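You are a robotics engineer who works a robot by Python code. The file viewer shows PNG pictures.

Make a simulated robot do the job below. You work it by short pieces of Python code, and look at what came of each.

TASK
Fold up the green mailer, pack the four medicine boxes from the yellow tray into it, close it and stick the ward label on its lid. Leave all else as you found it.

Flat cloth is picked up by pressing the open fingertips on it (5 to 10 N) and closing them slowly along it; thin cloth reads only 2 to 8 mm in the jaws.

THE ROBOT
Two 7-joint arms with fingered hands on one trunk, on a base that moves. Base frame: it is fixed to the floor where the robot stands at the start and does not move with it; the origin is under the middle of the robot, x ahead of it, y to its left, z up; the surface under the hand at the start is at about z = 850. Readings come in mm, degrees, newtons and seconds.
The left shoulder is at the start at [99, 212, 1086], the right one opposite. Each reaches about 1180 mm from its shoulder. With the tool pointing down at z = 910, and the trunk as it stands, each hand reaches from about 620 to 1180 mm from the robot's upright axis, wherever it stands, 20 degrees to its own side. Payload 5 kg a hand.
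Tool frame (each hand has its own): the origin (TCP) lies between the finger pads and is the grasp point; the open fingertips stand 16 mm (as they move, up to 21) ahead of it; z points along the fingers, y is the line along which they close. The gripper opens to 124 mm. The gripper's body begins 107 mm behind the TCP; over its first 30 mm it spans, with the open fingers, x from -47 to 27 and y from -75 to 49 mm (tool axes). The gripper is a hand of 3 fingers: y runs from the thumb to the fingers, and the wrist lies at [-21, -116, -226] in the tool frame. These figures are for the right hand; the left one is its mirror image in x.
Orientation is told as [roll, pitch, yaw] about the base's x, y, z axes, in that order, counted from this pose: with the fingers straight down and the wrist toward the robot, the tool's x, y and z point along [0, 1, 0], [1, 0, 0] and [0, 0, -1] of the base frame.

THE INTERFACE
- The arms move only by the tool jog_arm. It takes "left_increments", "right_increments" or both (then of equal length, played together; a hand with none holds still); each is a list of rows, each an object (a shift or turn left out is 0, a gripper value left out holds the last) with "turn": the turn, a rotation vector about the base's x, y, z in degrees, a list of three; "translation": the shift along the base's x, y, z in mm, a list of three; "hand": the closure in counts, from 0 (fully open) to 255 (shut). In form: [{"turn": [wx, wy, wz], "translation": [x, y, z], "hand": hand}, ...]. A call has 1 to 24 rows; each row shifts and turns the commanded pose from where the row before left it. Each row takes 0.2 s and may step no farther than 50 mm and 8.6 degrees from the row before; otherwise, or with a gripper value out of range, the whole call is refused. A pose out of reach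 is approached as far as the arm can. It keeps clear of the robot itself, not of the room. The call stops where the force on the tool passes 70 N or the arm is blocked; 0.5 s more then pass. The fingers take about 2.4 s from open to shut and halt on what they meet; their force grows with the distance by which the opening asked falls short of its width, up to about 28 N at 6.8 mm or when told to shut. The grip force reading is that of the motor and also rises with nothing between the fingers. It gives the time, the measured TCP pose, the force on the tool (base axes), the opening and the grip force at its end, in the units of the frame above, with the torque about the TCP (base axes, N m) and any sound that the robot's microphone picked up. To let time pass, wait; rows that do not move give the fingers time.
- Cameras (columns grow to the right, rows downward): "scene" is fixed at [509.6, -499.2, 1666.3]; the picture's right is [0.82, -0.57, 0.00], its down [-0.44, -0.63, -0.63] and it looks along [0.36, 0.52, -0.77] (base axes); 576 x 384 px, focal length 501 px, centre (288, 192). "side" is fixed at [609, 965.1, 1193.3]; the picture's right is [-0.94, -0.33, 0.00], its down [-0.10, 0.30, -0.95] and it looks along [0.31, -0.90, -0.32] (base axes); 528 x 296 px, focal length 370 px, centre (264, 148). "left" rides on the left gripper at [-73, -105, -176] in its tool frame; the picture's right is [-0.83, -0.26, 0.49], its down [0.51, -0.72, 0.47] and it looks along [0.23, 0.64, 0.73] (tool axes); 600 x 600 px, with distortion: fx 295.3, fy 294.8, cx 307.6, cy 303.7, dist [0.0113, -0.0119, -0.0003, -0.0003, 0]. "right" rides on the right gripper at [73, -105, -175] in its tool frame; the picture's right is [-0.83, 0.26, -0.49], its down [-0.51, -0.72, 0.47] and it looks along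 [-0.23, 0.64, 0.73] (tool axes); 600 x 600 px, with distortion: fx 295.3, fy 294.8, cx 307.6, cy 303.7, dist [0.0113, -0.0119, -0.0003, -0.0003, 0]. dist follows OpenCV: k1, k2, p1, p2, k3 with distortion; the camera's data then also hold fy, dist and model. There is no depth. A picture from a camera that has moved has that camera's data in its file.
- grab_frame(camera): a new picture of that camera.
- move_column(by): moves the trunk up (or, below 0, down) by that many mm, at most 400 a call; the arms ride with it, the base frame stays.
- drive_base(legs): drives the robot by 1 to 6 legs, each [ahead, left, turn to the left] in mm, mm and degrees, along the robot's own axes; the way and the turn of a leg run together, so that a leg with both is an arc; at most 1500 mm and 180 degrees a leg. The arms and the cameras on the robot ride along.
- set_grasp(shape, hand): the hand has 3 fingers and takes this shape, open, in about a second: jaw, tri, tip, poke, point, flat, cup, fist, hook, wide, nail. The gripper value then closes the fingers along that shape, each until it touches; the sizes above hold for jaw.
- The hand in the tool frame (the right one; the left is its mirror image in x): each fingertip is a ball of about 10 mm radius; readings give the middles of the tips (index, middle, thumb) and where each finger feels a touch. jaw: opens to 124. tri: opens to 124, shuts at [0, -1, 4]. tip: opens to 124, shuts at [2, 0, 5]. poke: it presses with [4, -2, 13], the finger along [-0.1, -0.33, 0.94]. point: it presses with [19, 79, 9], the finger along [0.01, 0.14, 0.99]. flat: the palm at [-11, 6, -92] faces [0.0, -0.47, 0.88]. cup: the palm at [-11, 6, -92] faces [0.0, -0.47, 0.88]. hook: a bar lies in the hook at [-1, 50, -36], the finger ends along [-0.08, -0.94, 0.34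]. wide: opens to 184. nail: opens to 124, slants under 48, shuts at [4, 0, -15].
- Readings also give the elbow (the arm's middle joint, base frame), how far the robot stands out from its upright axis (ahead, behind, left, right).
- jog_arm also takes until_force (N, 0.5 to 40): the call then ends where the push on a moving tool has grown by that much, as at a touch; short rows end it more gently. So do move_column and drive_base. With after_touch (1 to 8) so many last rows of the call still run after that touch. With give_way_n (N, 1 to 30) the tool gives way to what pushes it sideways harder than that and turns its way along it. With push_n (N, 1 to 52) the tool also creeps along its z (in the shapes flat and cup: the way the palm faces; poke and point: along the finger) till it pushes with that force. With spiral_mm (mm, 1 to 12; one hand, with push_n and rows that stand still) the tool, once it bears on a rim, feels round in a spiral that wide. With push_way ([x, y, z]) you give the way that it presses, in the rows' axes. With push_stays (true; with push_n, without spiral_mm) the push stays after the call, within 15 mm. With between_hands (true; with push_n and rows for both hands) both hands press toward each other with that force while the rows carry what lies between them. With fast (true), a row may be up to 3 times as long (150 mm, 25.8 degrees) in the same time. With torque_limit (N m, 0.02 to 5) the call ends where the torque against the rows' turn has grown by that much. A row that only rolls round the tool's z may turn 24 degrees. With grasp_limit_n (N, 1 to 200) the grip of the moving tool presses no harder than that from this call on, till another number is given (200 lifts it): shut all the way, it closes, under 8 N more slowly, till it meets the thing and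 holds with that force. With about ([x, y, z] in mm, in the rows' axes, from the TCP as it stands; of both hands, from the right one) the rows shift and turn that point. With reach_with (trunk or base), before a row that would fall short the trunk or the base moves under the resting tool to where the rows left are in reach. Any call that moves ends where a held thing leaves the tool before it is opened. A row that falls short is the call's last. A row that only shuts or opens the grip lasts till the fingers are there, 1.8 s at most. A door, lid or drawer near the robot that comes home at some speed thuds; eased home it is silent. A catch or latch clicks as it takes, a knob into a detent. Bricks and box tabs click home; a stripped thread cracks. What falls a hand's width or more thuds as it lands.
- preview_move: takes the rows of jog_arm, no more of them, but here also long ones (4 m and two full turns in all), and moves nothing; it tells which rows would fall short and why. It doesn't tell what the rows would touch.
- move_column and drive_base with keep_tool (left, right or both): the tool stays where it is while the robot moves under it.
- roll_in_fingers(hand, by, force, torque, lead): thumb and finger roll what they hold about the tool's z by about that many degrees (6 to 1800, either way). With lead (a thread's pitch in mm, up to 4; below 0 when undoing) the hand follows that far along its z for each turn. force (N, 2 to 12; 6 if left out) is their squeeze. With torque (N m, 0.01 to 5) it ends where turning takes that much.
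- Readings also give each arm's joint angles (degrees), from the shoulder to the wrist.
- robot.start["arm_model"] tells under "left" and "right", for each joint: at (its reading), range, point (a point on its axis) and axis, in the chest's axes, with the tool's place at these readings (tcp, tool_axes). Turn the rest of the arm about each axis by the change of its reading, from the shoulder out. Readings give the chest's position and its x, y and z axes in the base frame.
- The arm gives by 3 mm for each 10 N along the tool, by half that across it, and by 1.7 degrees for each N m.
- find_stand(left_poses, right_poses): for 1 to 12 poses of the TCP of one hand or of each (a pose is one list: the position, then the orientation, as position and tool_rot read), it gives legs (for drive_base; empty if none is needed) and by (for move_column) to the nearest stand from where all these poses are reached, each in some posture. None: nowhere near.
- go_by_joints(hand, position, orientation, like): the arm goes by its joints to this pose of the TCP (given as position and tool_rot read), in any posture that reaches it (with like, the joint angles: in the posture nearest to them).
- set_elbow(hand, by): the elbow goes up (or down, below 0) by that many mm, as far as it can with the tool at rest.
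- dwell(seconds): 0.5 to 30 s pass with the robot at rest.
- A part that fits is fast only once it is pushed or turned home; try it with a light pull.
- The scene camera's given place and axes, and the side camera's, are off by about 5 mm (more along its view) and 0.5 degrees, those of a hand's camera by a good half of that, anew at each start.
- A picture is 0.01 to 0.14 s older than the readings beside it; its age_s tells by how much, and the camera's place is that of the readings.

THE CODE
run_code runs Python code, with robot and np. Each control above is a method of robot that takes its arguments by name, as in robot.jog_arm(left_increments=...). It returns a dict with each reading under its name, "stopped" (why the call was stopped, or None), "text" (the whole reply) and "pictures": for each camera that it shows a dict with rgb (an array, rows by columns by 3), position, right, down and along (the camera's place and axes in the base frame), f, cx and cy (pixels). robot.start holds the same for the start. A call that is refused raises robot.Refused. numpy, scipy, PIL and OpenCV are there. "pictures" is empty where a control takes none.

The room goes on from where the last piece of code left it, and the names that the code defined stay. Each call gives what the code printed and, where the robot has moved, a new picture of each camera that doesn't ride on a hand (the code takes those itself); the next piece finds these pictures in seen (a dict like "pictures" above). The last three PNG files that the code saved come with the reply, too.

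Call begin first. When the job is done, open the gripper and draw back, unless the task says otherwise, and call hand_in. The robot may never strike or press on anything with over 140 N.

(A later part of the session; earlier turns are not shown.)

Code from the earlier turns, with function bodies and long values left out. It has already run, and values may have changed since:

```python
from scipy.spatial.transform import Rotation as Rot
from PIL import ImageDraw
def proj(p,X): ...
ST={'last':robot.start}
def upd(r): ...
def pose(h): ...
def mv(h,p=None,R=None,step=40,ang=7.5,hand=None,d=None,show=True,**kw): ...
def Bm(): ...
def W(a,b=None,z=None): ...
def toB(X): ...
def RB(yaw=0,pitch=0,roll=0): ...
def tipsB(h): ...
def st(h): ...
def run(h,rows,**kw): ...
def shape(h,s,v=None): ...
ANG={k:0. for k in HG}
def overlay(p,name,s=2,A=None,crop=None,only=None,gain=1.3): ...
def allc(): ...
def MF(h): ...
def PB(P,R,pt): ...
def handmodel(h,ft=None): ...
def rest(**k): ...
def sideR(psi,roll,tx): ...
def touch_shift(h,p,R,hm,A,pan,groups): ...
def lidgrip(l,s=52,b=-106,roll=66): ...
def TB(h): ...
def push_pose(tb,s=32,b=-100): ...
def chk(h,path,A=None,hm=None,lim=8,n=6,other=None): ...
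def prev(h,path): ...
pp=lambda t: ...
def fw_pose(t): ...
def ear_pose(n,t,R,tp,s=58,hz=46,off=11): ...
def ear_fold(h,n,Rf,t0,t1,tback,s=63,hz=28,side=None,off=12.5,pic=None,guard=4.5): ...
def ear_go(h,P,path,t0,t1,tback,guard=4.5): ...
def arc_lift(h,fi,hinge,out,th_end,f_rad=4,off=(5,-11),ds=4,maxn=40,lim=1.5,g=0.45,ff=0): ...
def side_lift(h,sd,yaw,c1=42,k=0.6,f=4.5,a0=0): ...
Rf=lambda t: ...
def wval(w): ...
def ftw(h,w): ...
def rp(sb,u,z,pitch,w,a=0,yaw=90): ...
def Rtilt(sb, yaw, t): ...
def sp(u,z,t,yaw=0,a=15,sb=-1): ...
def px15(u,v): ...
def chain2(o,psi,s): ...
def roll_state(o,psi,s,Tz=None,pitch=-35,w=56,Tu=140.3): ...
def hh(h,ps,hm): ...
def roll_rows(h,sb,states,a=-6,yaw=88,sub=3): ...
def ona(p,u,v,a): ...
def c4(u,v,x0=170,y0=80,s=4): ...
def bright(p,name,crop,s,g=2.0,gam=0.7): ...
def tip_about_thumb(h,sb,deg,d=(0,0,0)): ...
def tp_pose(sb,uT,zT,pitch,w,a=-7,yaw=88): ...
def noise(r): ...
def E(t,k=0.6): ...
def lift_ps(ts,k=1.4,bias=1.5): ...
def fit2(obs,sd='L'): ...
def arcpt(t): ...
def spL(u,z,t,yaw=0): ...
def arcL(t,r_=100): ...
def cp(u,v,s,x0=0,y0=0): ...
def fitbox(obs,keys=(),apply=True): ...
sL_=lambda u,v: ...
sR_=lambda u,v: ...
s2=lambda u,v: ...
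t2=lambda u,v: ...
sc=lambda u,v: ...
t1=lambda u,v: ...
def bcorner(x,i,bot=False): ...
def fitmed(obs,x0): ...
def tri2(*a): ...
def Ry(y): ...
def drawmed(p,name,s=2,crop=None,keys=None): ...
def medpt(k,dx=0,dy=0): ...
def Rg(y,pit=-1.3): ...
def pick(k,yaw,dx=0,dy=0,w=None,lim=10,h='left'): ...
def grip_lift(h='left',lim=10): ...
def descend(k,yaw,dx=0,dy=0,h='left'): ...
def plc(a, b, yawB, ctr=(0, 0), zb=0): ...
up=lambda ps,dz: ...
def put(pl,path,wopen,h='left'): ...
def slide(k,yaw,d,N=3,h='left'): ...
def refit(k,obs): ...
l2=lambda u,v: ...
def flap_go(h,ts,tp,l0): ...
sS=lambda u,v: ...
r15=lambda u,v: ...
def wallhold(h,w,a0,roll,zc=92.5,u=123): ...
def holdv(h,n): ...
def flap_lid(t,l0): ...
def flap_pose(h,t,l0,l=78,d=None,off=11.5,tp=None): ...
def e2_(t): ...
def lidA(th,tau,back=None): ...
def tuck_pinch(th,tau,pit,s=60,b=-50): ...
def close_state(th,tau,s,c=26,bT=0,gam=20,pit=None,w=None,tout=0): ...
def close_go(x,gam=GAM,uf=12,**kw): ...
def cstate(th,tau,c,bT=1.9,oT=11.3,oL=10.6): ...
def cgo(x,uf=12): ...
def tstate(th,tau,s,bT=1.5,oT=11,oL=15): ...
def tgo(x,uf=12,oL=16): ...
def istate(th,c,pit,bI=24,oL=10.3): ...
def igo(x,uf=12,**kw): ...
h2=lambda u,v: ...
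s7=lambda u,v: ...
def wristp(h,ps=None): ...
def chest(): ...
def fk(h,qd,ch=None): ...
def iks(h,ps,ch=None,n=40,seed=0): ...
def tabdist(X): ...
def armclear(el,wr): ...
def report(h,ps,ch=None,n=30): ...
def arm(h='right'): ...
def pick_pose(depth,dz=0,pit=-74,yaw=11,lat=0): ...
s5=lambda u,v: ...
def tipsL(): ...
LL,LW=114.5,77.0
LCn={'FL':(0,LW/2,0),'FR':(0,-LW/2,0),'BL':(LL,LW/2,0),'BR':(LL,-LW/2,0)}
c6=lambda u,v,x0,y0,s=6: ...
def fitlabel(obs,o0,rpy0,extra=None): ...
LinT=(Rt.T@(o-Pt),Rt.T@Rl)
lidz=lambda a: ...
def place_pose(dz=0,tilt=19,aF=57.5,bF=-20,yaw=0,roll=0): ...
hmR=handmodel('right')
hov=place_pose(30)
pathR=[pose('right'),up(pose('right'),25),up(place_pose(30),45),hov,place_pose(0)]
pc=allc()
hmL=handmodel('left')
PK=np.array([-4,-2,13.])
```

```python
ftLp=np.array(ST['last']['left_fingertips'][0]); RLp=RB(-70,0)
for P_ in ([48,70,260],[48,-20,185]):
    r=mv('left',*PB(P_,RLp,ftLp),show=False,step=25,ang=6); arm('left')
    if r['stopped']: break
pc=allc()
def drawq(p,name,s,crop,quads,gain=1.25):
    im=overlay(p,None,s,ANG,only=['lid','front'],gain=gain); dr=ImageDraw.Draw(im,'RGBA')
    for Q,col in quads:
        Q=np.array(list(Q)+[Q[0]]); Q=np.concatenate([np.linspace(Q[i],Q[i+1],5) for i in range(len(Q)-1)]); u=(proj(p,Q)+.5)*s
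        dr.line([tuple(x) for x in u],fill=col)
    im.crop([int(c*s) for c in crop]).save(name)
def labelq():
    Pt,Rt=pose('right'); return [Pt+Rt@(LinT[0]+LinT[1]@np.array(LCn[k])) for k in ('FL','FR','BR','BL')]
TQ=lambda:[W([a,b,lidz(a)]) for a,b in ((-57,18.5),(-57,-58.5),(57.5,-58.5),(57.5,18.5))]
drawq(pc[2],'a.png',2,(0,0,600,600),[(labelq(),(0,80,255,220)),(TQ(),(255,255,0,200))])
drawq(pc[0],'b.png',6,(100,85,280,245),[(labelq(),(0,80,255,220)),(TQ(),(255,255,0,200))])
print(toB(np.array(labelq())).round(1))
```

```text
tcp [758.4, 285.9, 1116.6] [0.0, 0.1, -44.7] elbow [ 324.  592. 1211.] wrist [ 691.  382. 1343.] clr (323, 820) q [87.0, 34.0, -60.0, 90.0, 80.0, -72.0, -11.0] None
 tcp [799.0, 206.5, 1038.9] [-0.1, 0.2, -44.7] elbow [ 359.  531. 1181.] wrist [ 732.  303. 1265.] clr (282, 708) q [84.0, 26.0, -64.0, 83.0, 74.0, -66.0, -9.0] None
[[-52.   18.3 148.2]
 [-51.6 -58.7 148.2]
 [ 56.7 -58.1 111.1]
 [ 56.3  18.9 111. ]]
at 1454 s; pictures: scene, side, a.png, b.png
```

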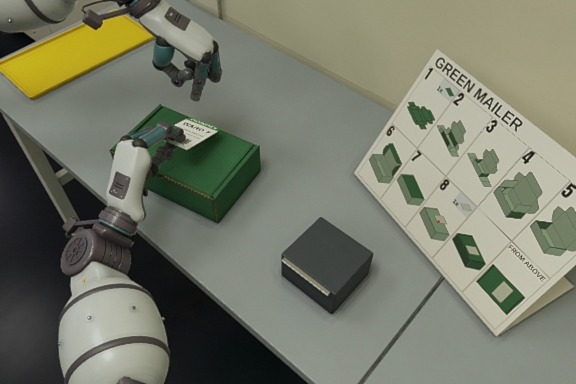

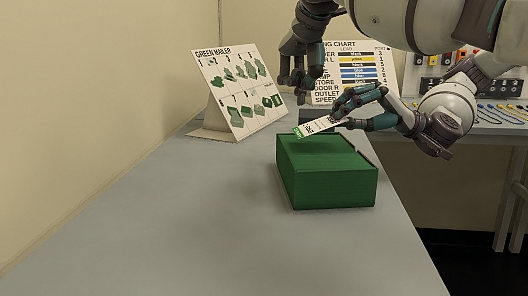

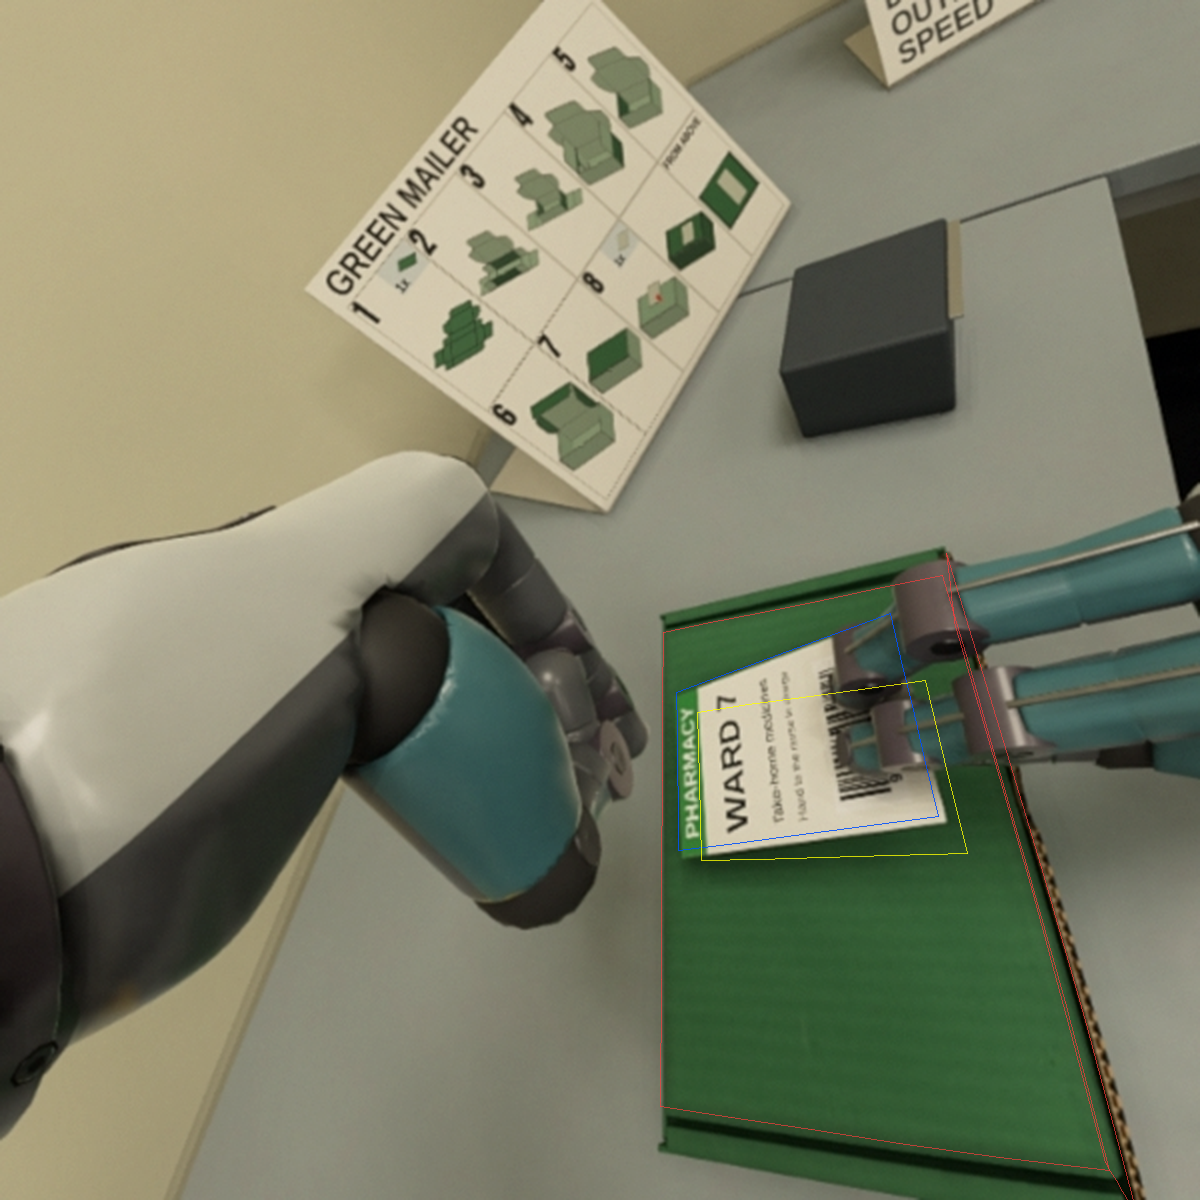

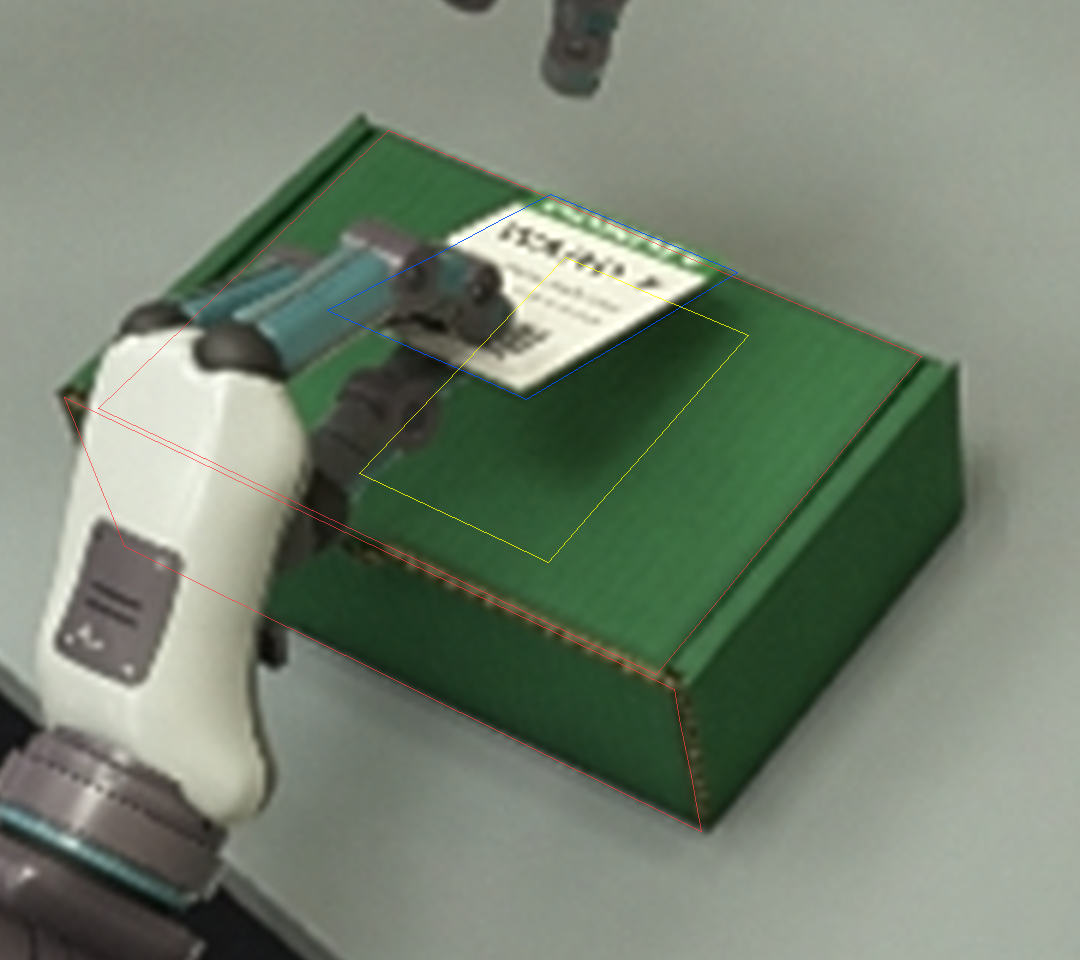

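```python
r=mv('right',*place_pose(4,17.5,58.5,-21),show=False,step=5,ang=1,until_force=3); arm()
pc=allc(); print(toB(np.array(labelq())).round(1))
drawq(pc[2],'a.png',4,(300,260,600,600),[(labelq(),(0,80,255,220)),(TQ(),(255,255,0,200))])
bright(pc[3],'b.png',(100,230,450,530),4,1.5,0.8); bright(pc[1],'c.png',(265,100,425,200),8,1.1,0.9)
```

```text
tcp [721.6, 162.9, 966.1] [-12.3, -75.8, 37.1] elbow [ 389. -379. 1016.] wrist [508.  36. 909.] clr (53, 96) q [49.0, 41.0, -73.0, 106.0, -81.0, -60.0, 115.0] None
[[-49.8  19.  118.4]
 [-49.8 -58.  118.4]
 [ 59.3 -58.   83.5]
 [ 59.2  19.   83.6]]
at 1455 s; pictures: scene, side, a.png, b.png, c.png
```

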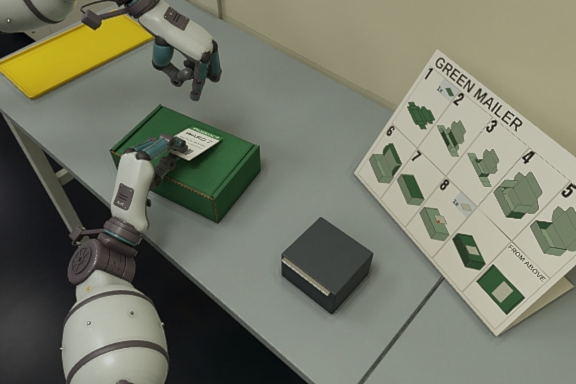

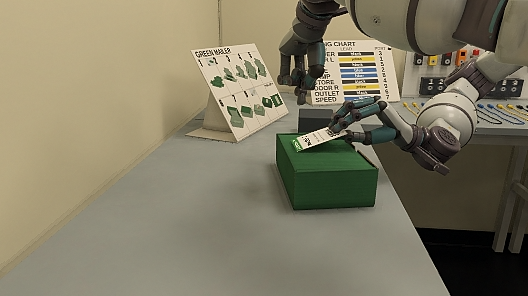

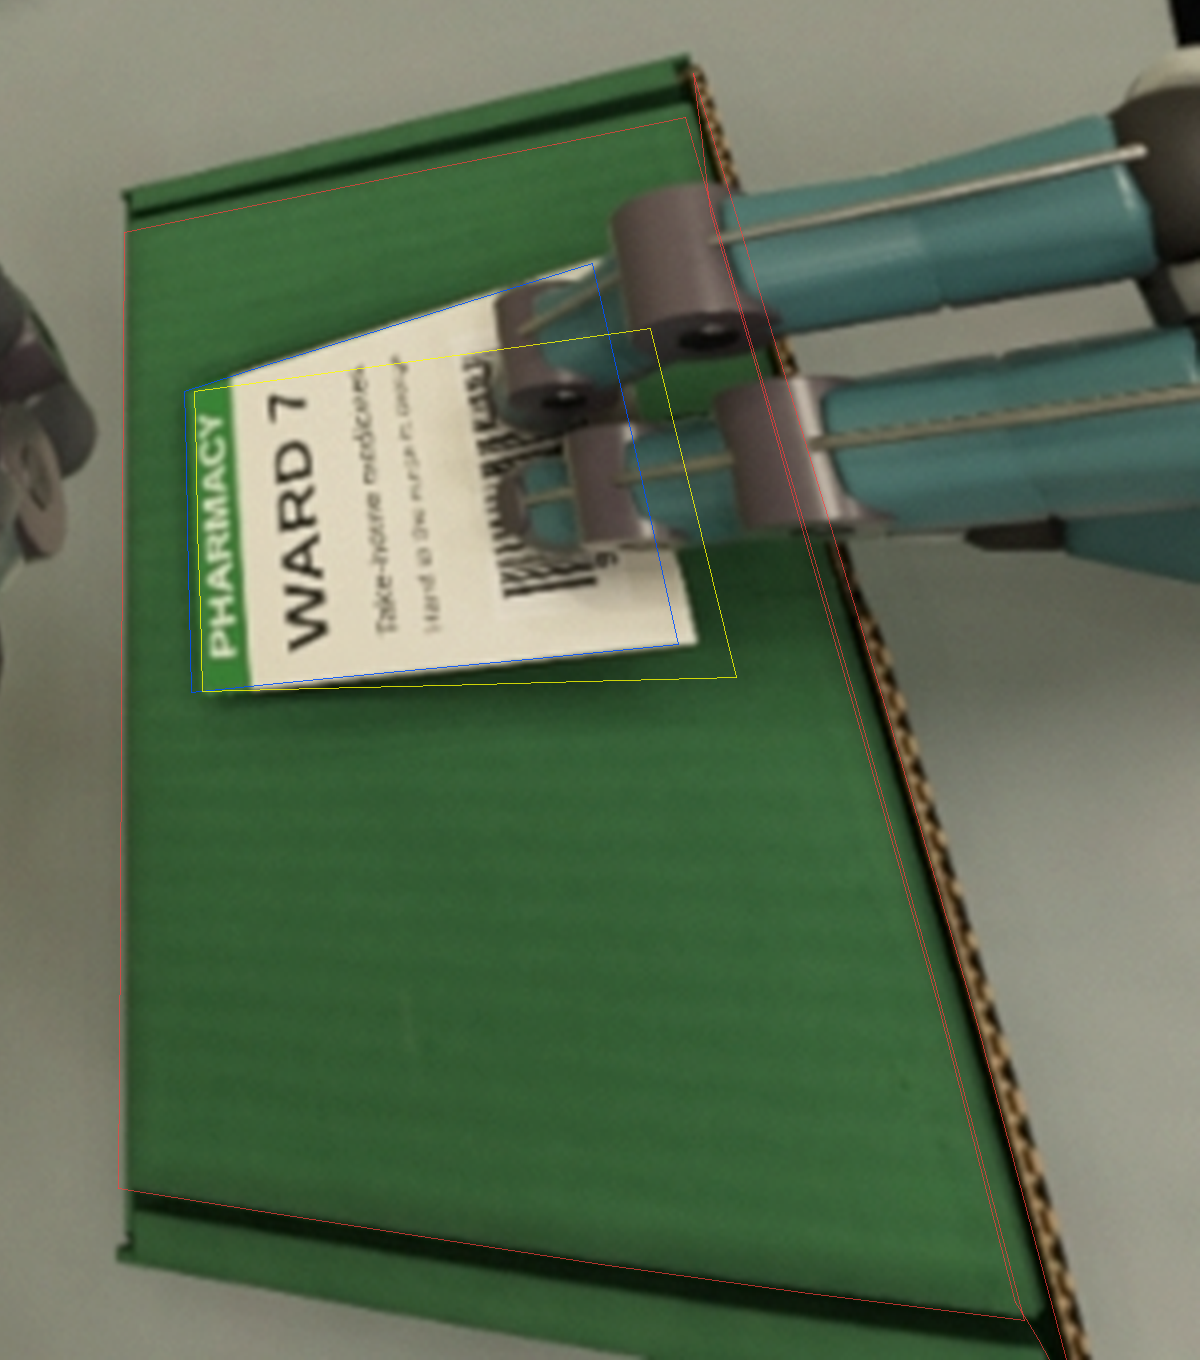

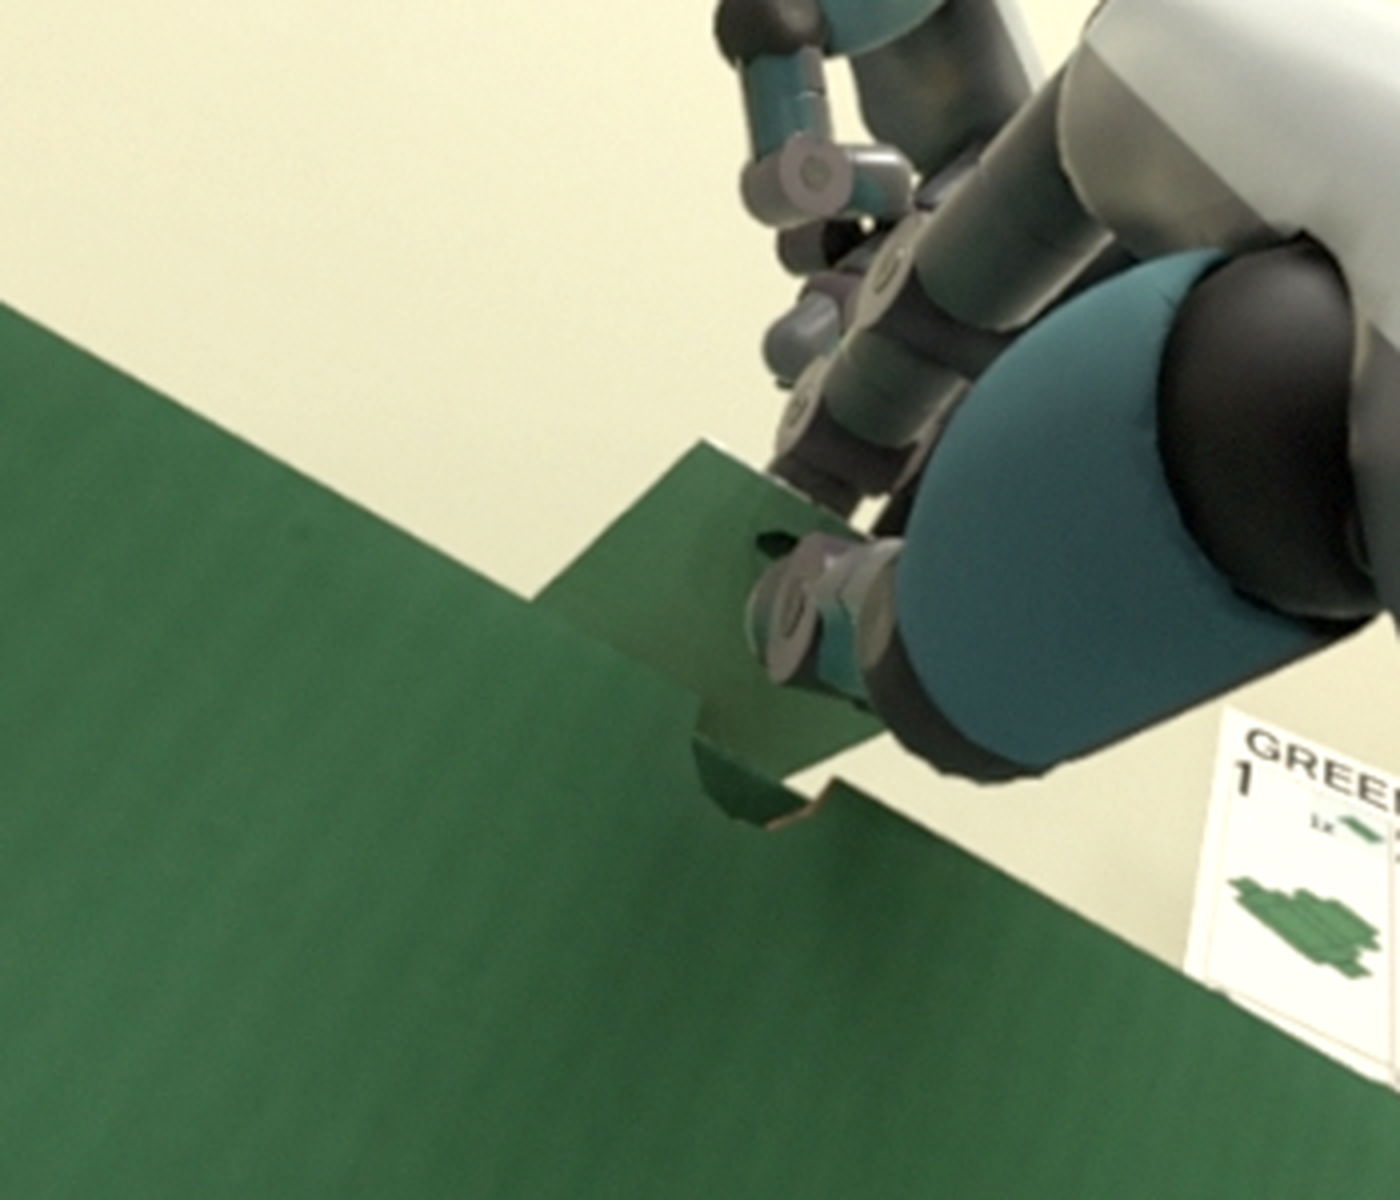

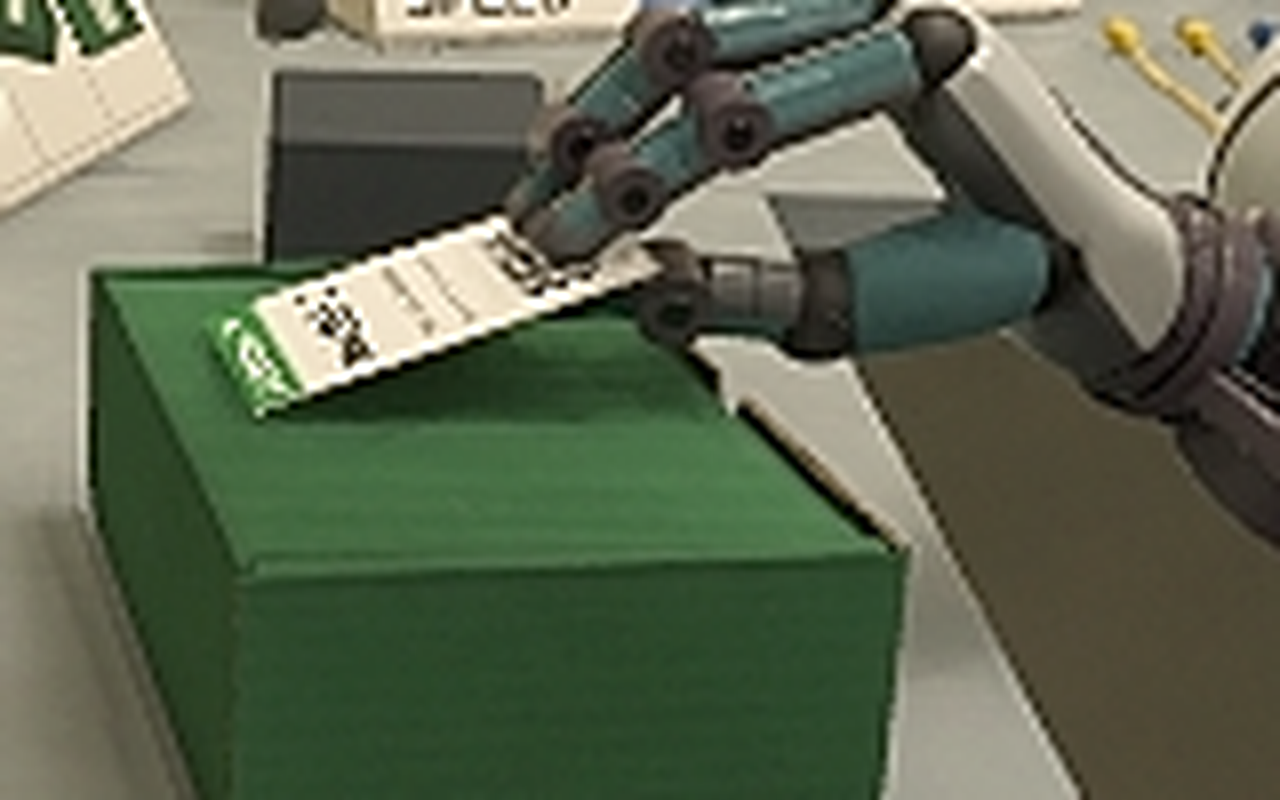

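```python
for k in range(2):
    r=run('right',[{'translation':list(Bm()@np.array([-0.15,0,-0.9]))}]*4+[{}]*3,until_force=2.5); l=ST['last']; print(toB(pose('right')[0]).round(1),l['right_width'],l['right_grasp_force'],l.get('right_touch'),MF('right'),noise(r),r['stopped'])
    if r['stopped']: break
r=mv('left',*PB([49,-20,106],RLp,ftLp),show=False,step=12,until_force=2.5); st('left')
pc=allc()
drawq(pc[2],'a.png',4,(300,250,600,550),[(TQ(),(255,255,0,200))])
drawq(pc[0],'b.png',7,(120,85,270,215),[(TQ(),(255,255,0,200))]); bright(pc[1],'c.png',(265,100,425,200),8,1.1,0.9)
```

```text
[-41.  -17.  112.8] 0.1 9.9 [[8.0, -0.6, 4.0], [-15.4, -1.4, 4.2], [-0.2, -1.4, 3.1]] [-0.17 -0.08  0.19] [] None
[-42.1 -16.5 108.7] 0.3 9.8 [[9.5, -0.1, 3.8], [-14.7, -0.7, 4.6], [-1.1, -1.5, 3.3]] [-0.01  0.28  0.3 ] [] None
L tips [[42.2, -12.5, 109.5], [57.0, -1.1, 168.8], [37.9, -7.9, 163.5]] F [-0.5  0.2 -0.4] w 0.1 g 0.0  ['right_touch: [[7.9, 0.9, 4.3], [-15.7, -1.1, 4.3], [-0.9, -0.6, 3.5]]']
at 1462 s; pictures: scene, side, a.png, b.png, c.png
```

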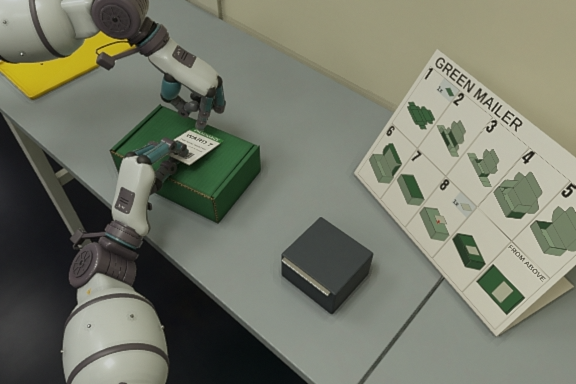

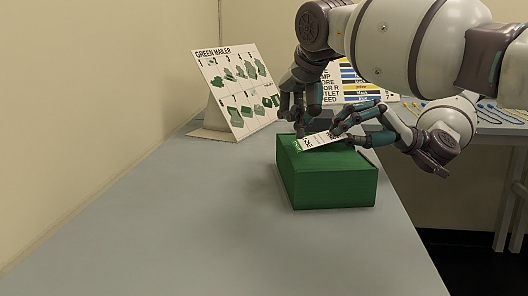

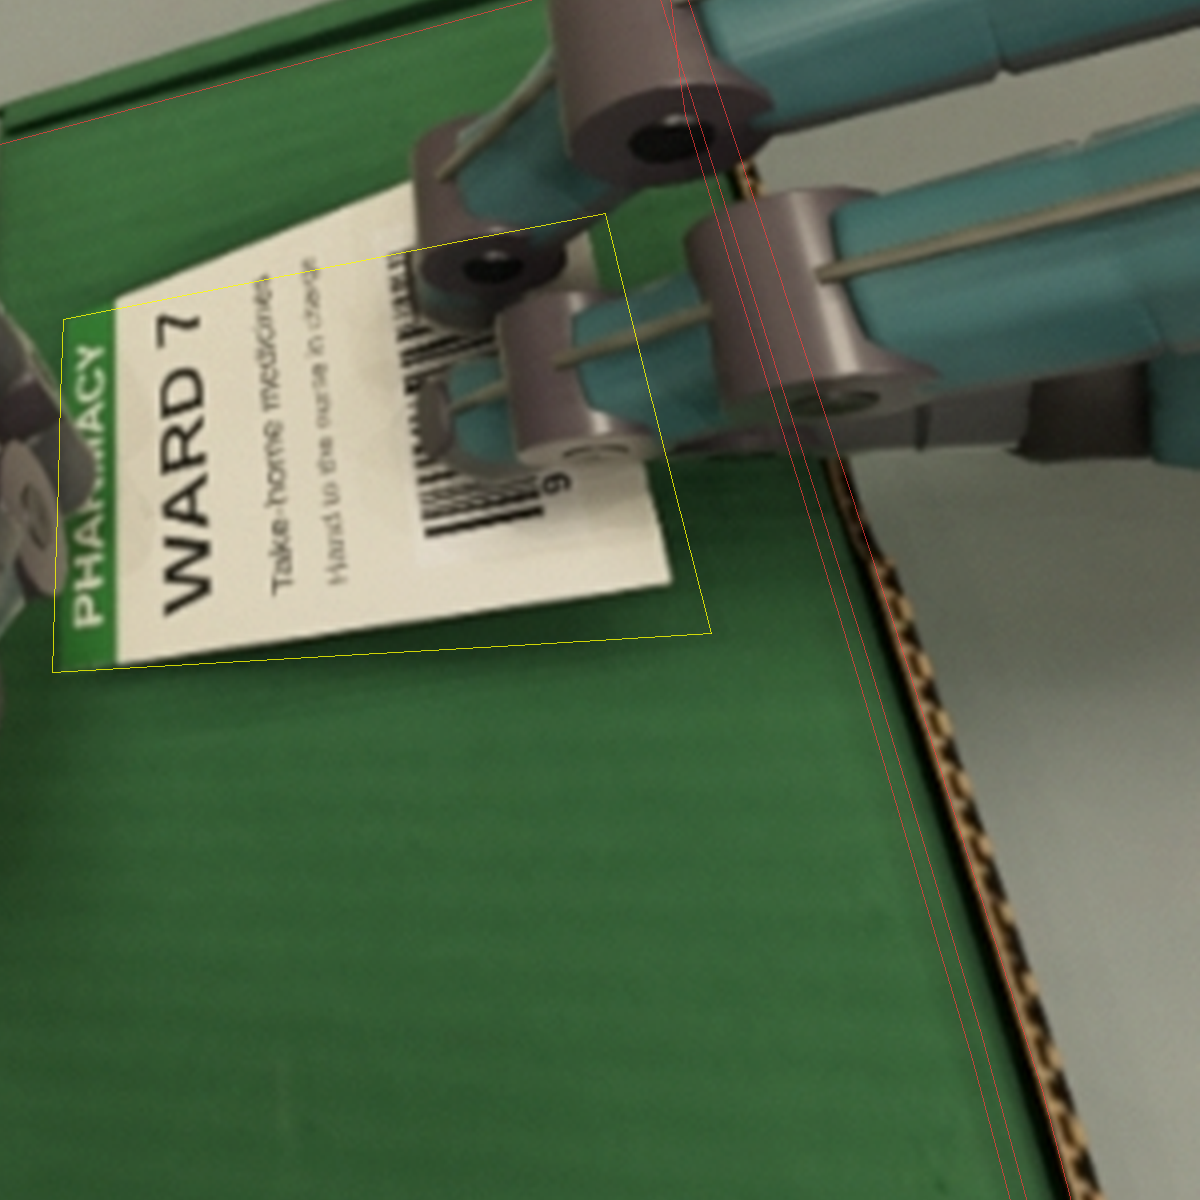

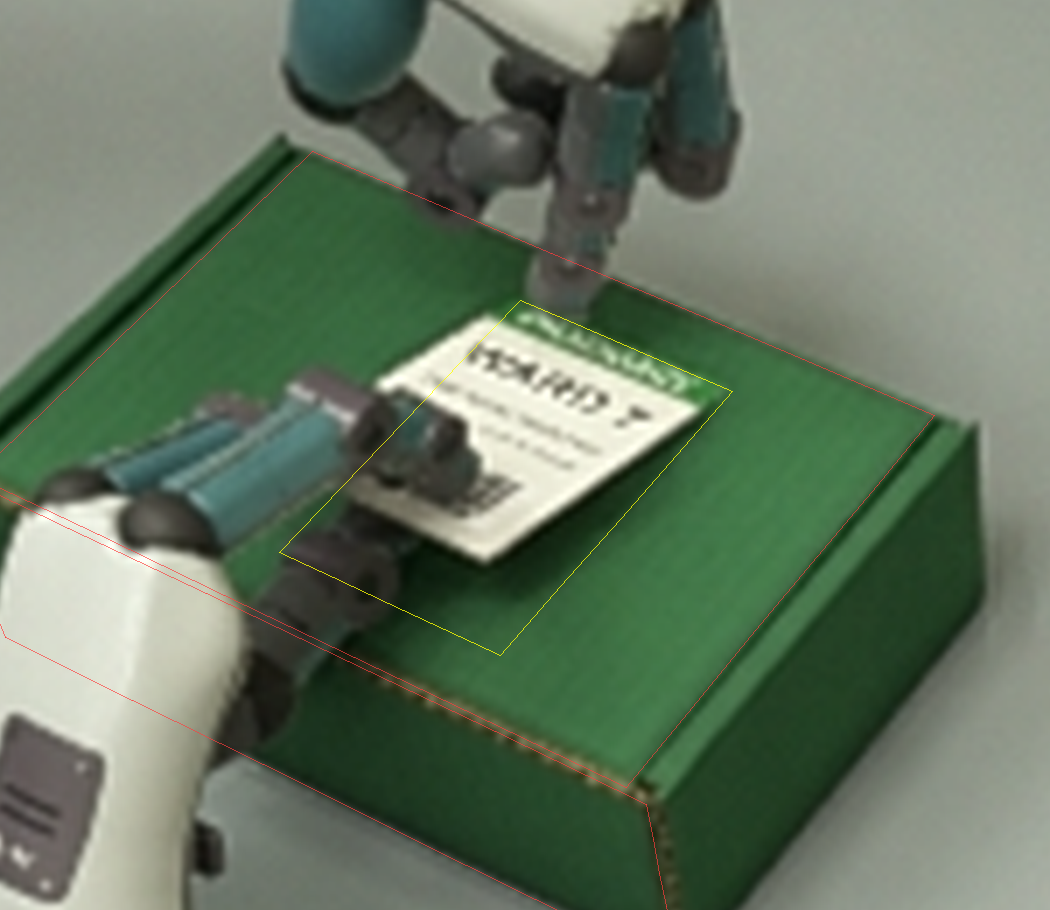

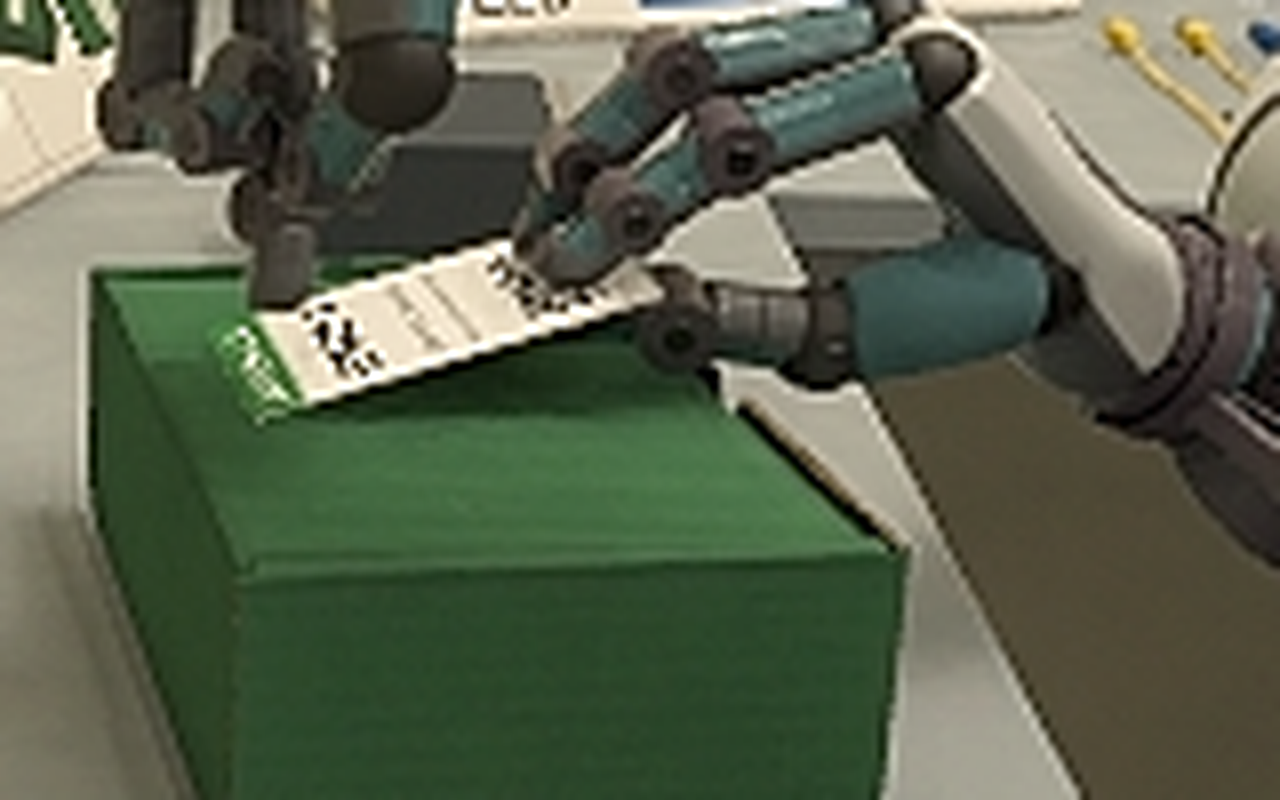

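```python
upd(robot.dwell(seconds=0.5)); print(ST['last']['left_fingertips'],ftLp,ST['last']['left_tool_rot'],toB(pose('left')[0]).round(1)); st('left')
ftLp=np.array(ST['last']['left_fingertips'][0])
r=mv('left',*PB([47,-18,101],RLp,ftLp),show=False,step=4,until_force=2); st('left')
for k in range(10):
    r=run('left',[{'translation':[0,0,-0.7]}]*2+[{}]*3,until_force=2.5); l=ST['last']; print(tipsB('left')[0],MF('left'),l.get('left_touch'),'R',MF('right'),l['right_width'],noise(r),r['stopped'])
    if r['stopped'] or MF('left')[2]>1.3: break
pc=allc()
drawq(pc[2],'a.png',4,(280,250,580,550),[(TQ(),(255,255,0,200))])
drawq(pc[0],'b.png',7,(120,85,270,215),[(TQ(),(255,255,0,200))]); bright(pc[1],'c.png',(265,100,425,200),8,1.1,0.9)
```

```text
[[-5.1, 1.2, 4.0], [12.6, -4.5, -55.3], [-7.7, -4.6, -50.0]] [-2.3 10.   5.8] [0.0, -0.1, -45.1] [ 46.7  -9.6 113.8]
L tips [[42.3, -12.5, 109.8], [57.0, -1.0, 169.1], [37.9, -7.8, 163.8]] F [ 0.8  0.1 -0.5] w 0.1 g 0.0  ['right_touch: [[7.4, 0.1, 4.0], [-16.4, -1.1, 3.9], [-0.5, -0.4, 3.4]]']
L tips [[47.7, -19.5, 100.1], [62.4, -8.0, 159.4], [43.2, -14.8, 154.1]] F [ 0.1  0.3 -0.5] w 0.1 g 0.0  ['right_touch: [[8.0, 0.0, 4.2], [-16.1, -1.6, 4.1], [-1.0, -1.4, 2.7]]']
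[ 47.2 -17.8  99.3] [0.34 0.15 0.32] None R [ 0.16 -0.03  0.07] 0.2 [] None
[ 46.5 -18.1  98.3] [-0.03 -0.15 -0.42] None R [0.79 0.04 0.08] 0.2 [] None
[ 47.2 -17.6  96. ] [-0.29  0.34  0.33] None R [ 0.11 -0.28  0.08] 0.2 [] None
[ 49.5 -19.3  95.9] [-0.08  0.14  0.13] None R [0.08 0.06 0.13] 0.2 [] None
[ 47.4 -19.8  93.8] [ 0.25 -0.1   1.55] [[-8.6, 5.8, 15.9], None, None] R [-0.17 -0.04 -0.08] 0.2 [] None
at 1470 s; pictures: scene, side, a.png, b.png, c.png
```

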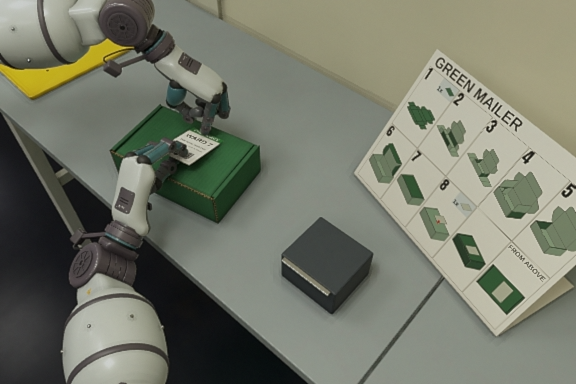

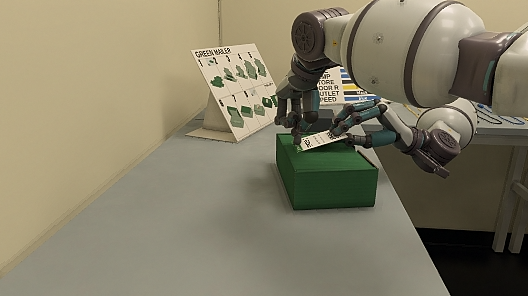

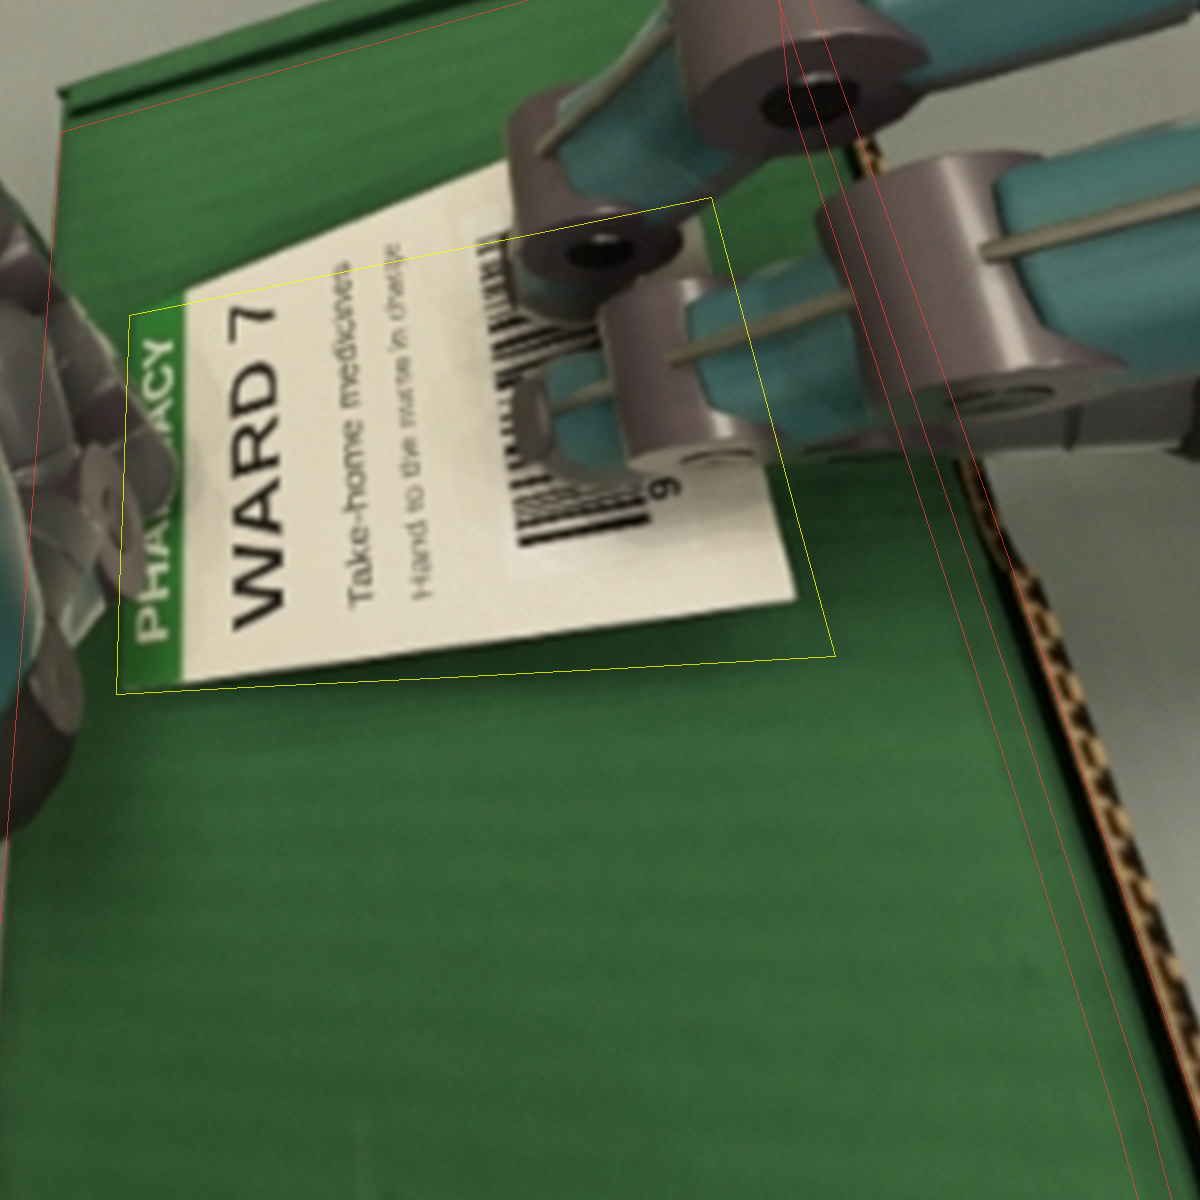

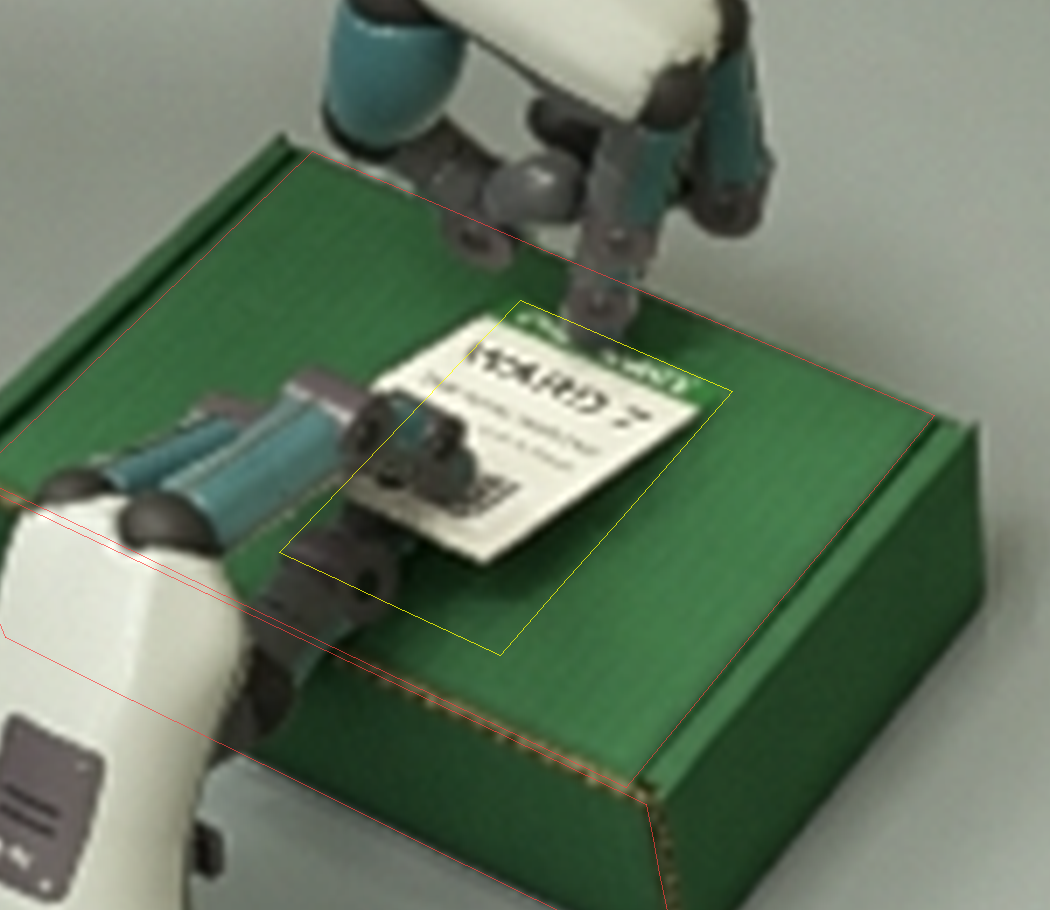

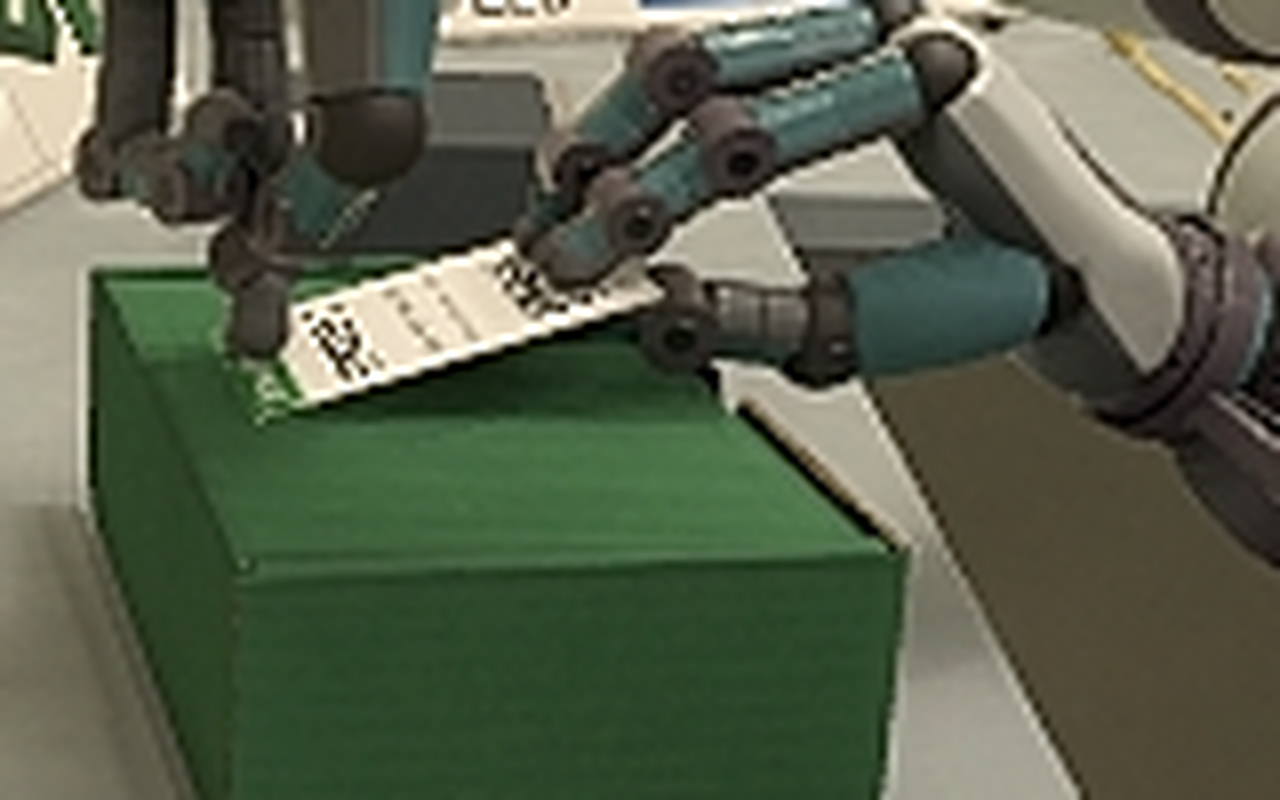

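```python
r=holdv('left',3); print(MF('left'),noise(r))
r=upd(robot.jog_arm(right_increments=[{'translation':[0,0,1.5],'hand':wval(9)},{'translation':[0,0,1.5]},{},{},{},{},{}],until_force=4)); l=ST['last']; print(toB(pose('right')[0]).round(1),l['right_width'],l['right_grasp_force'],tipsB('right').tolist(),l.get('right_touch'),MF('right'),'L',tipsB('left')[0],MF('left'),noise(r),r['stopped'])
pc=allc()
drawq(pc[2],'a.png',4,(280,250,580,550),[(TQ(),(255,255,0,200))])
bright(pc[3],'b.png',(100,230,450,530),4,1.5,0.8); bright(pc[1],'c.png',(265,100,425,200),8,1.1,0.9)
```

```text
L tips [[47.3, -19.8, 94.2], [62.0, -8.3, 153.5], [42.9, -15.1, 148.2]] F [0.1 0.2 3.8] w 0.1 g 0.1  ['left_touch: [[-8.7, 3.8, 14.9], -, -]', 'right_touch: [[8.5, -0.2, 3.8], [-15.1, -0.9, 3.4], [0.1, -0.9, 3.2]]']
[ 0.76 -0.67  2.7 ] []
[-43.5 -16.1 113.8] 9.9 0.1 [[-35.7, -6.3, 124.6], [-36.1, -31.7, 124.9], [-44.9, -16.9, 100.5]] [None, None, [1.4, -42.8, -30.5]] [0.17 0.02 1.5 ] L [ 47.1 -17.8  93.4] [ 0.33 -0.13  2.21] [] None
at 1474 s; pictures: scene, side, a.png, b.png, c.png
```

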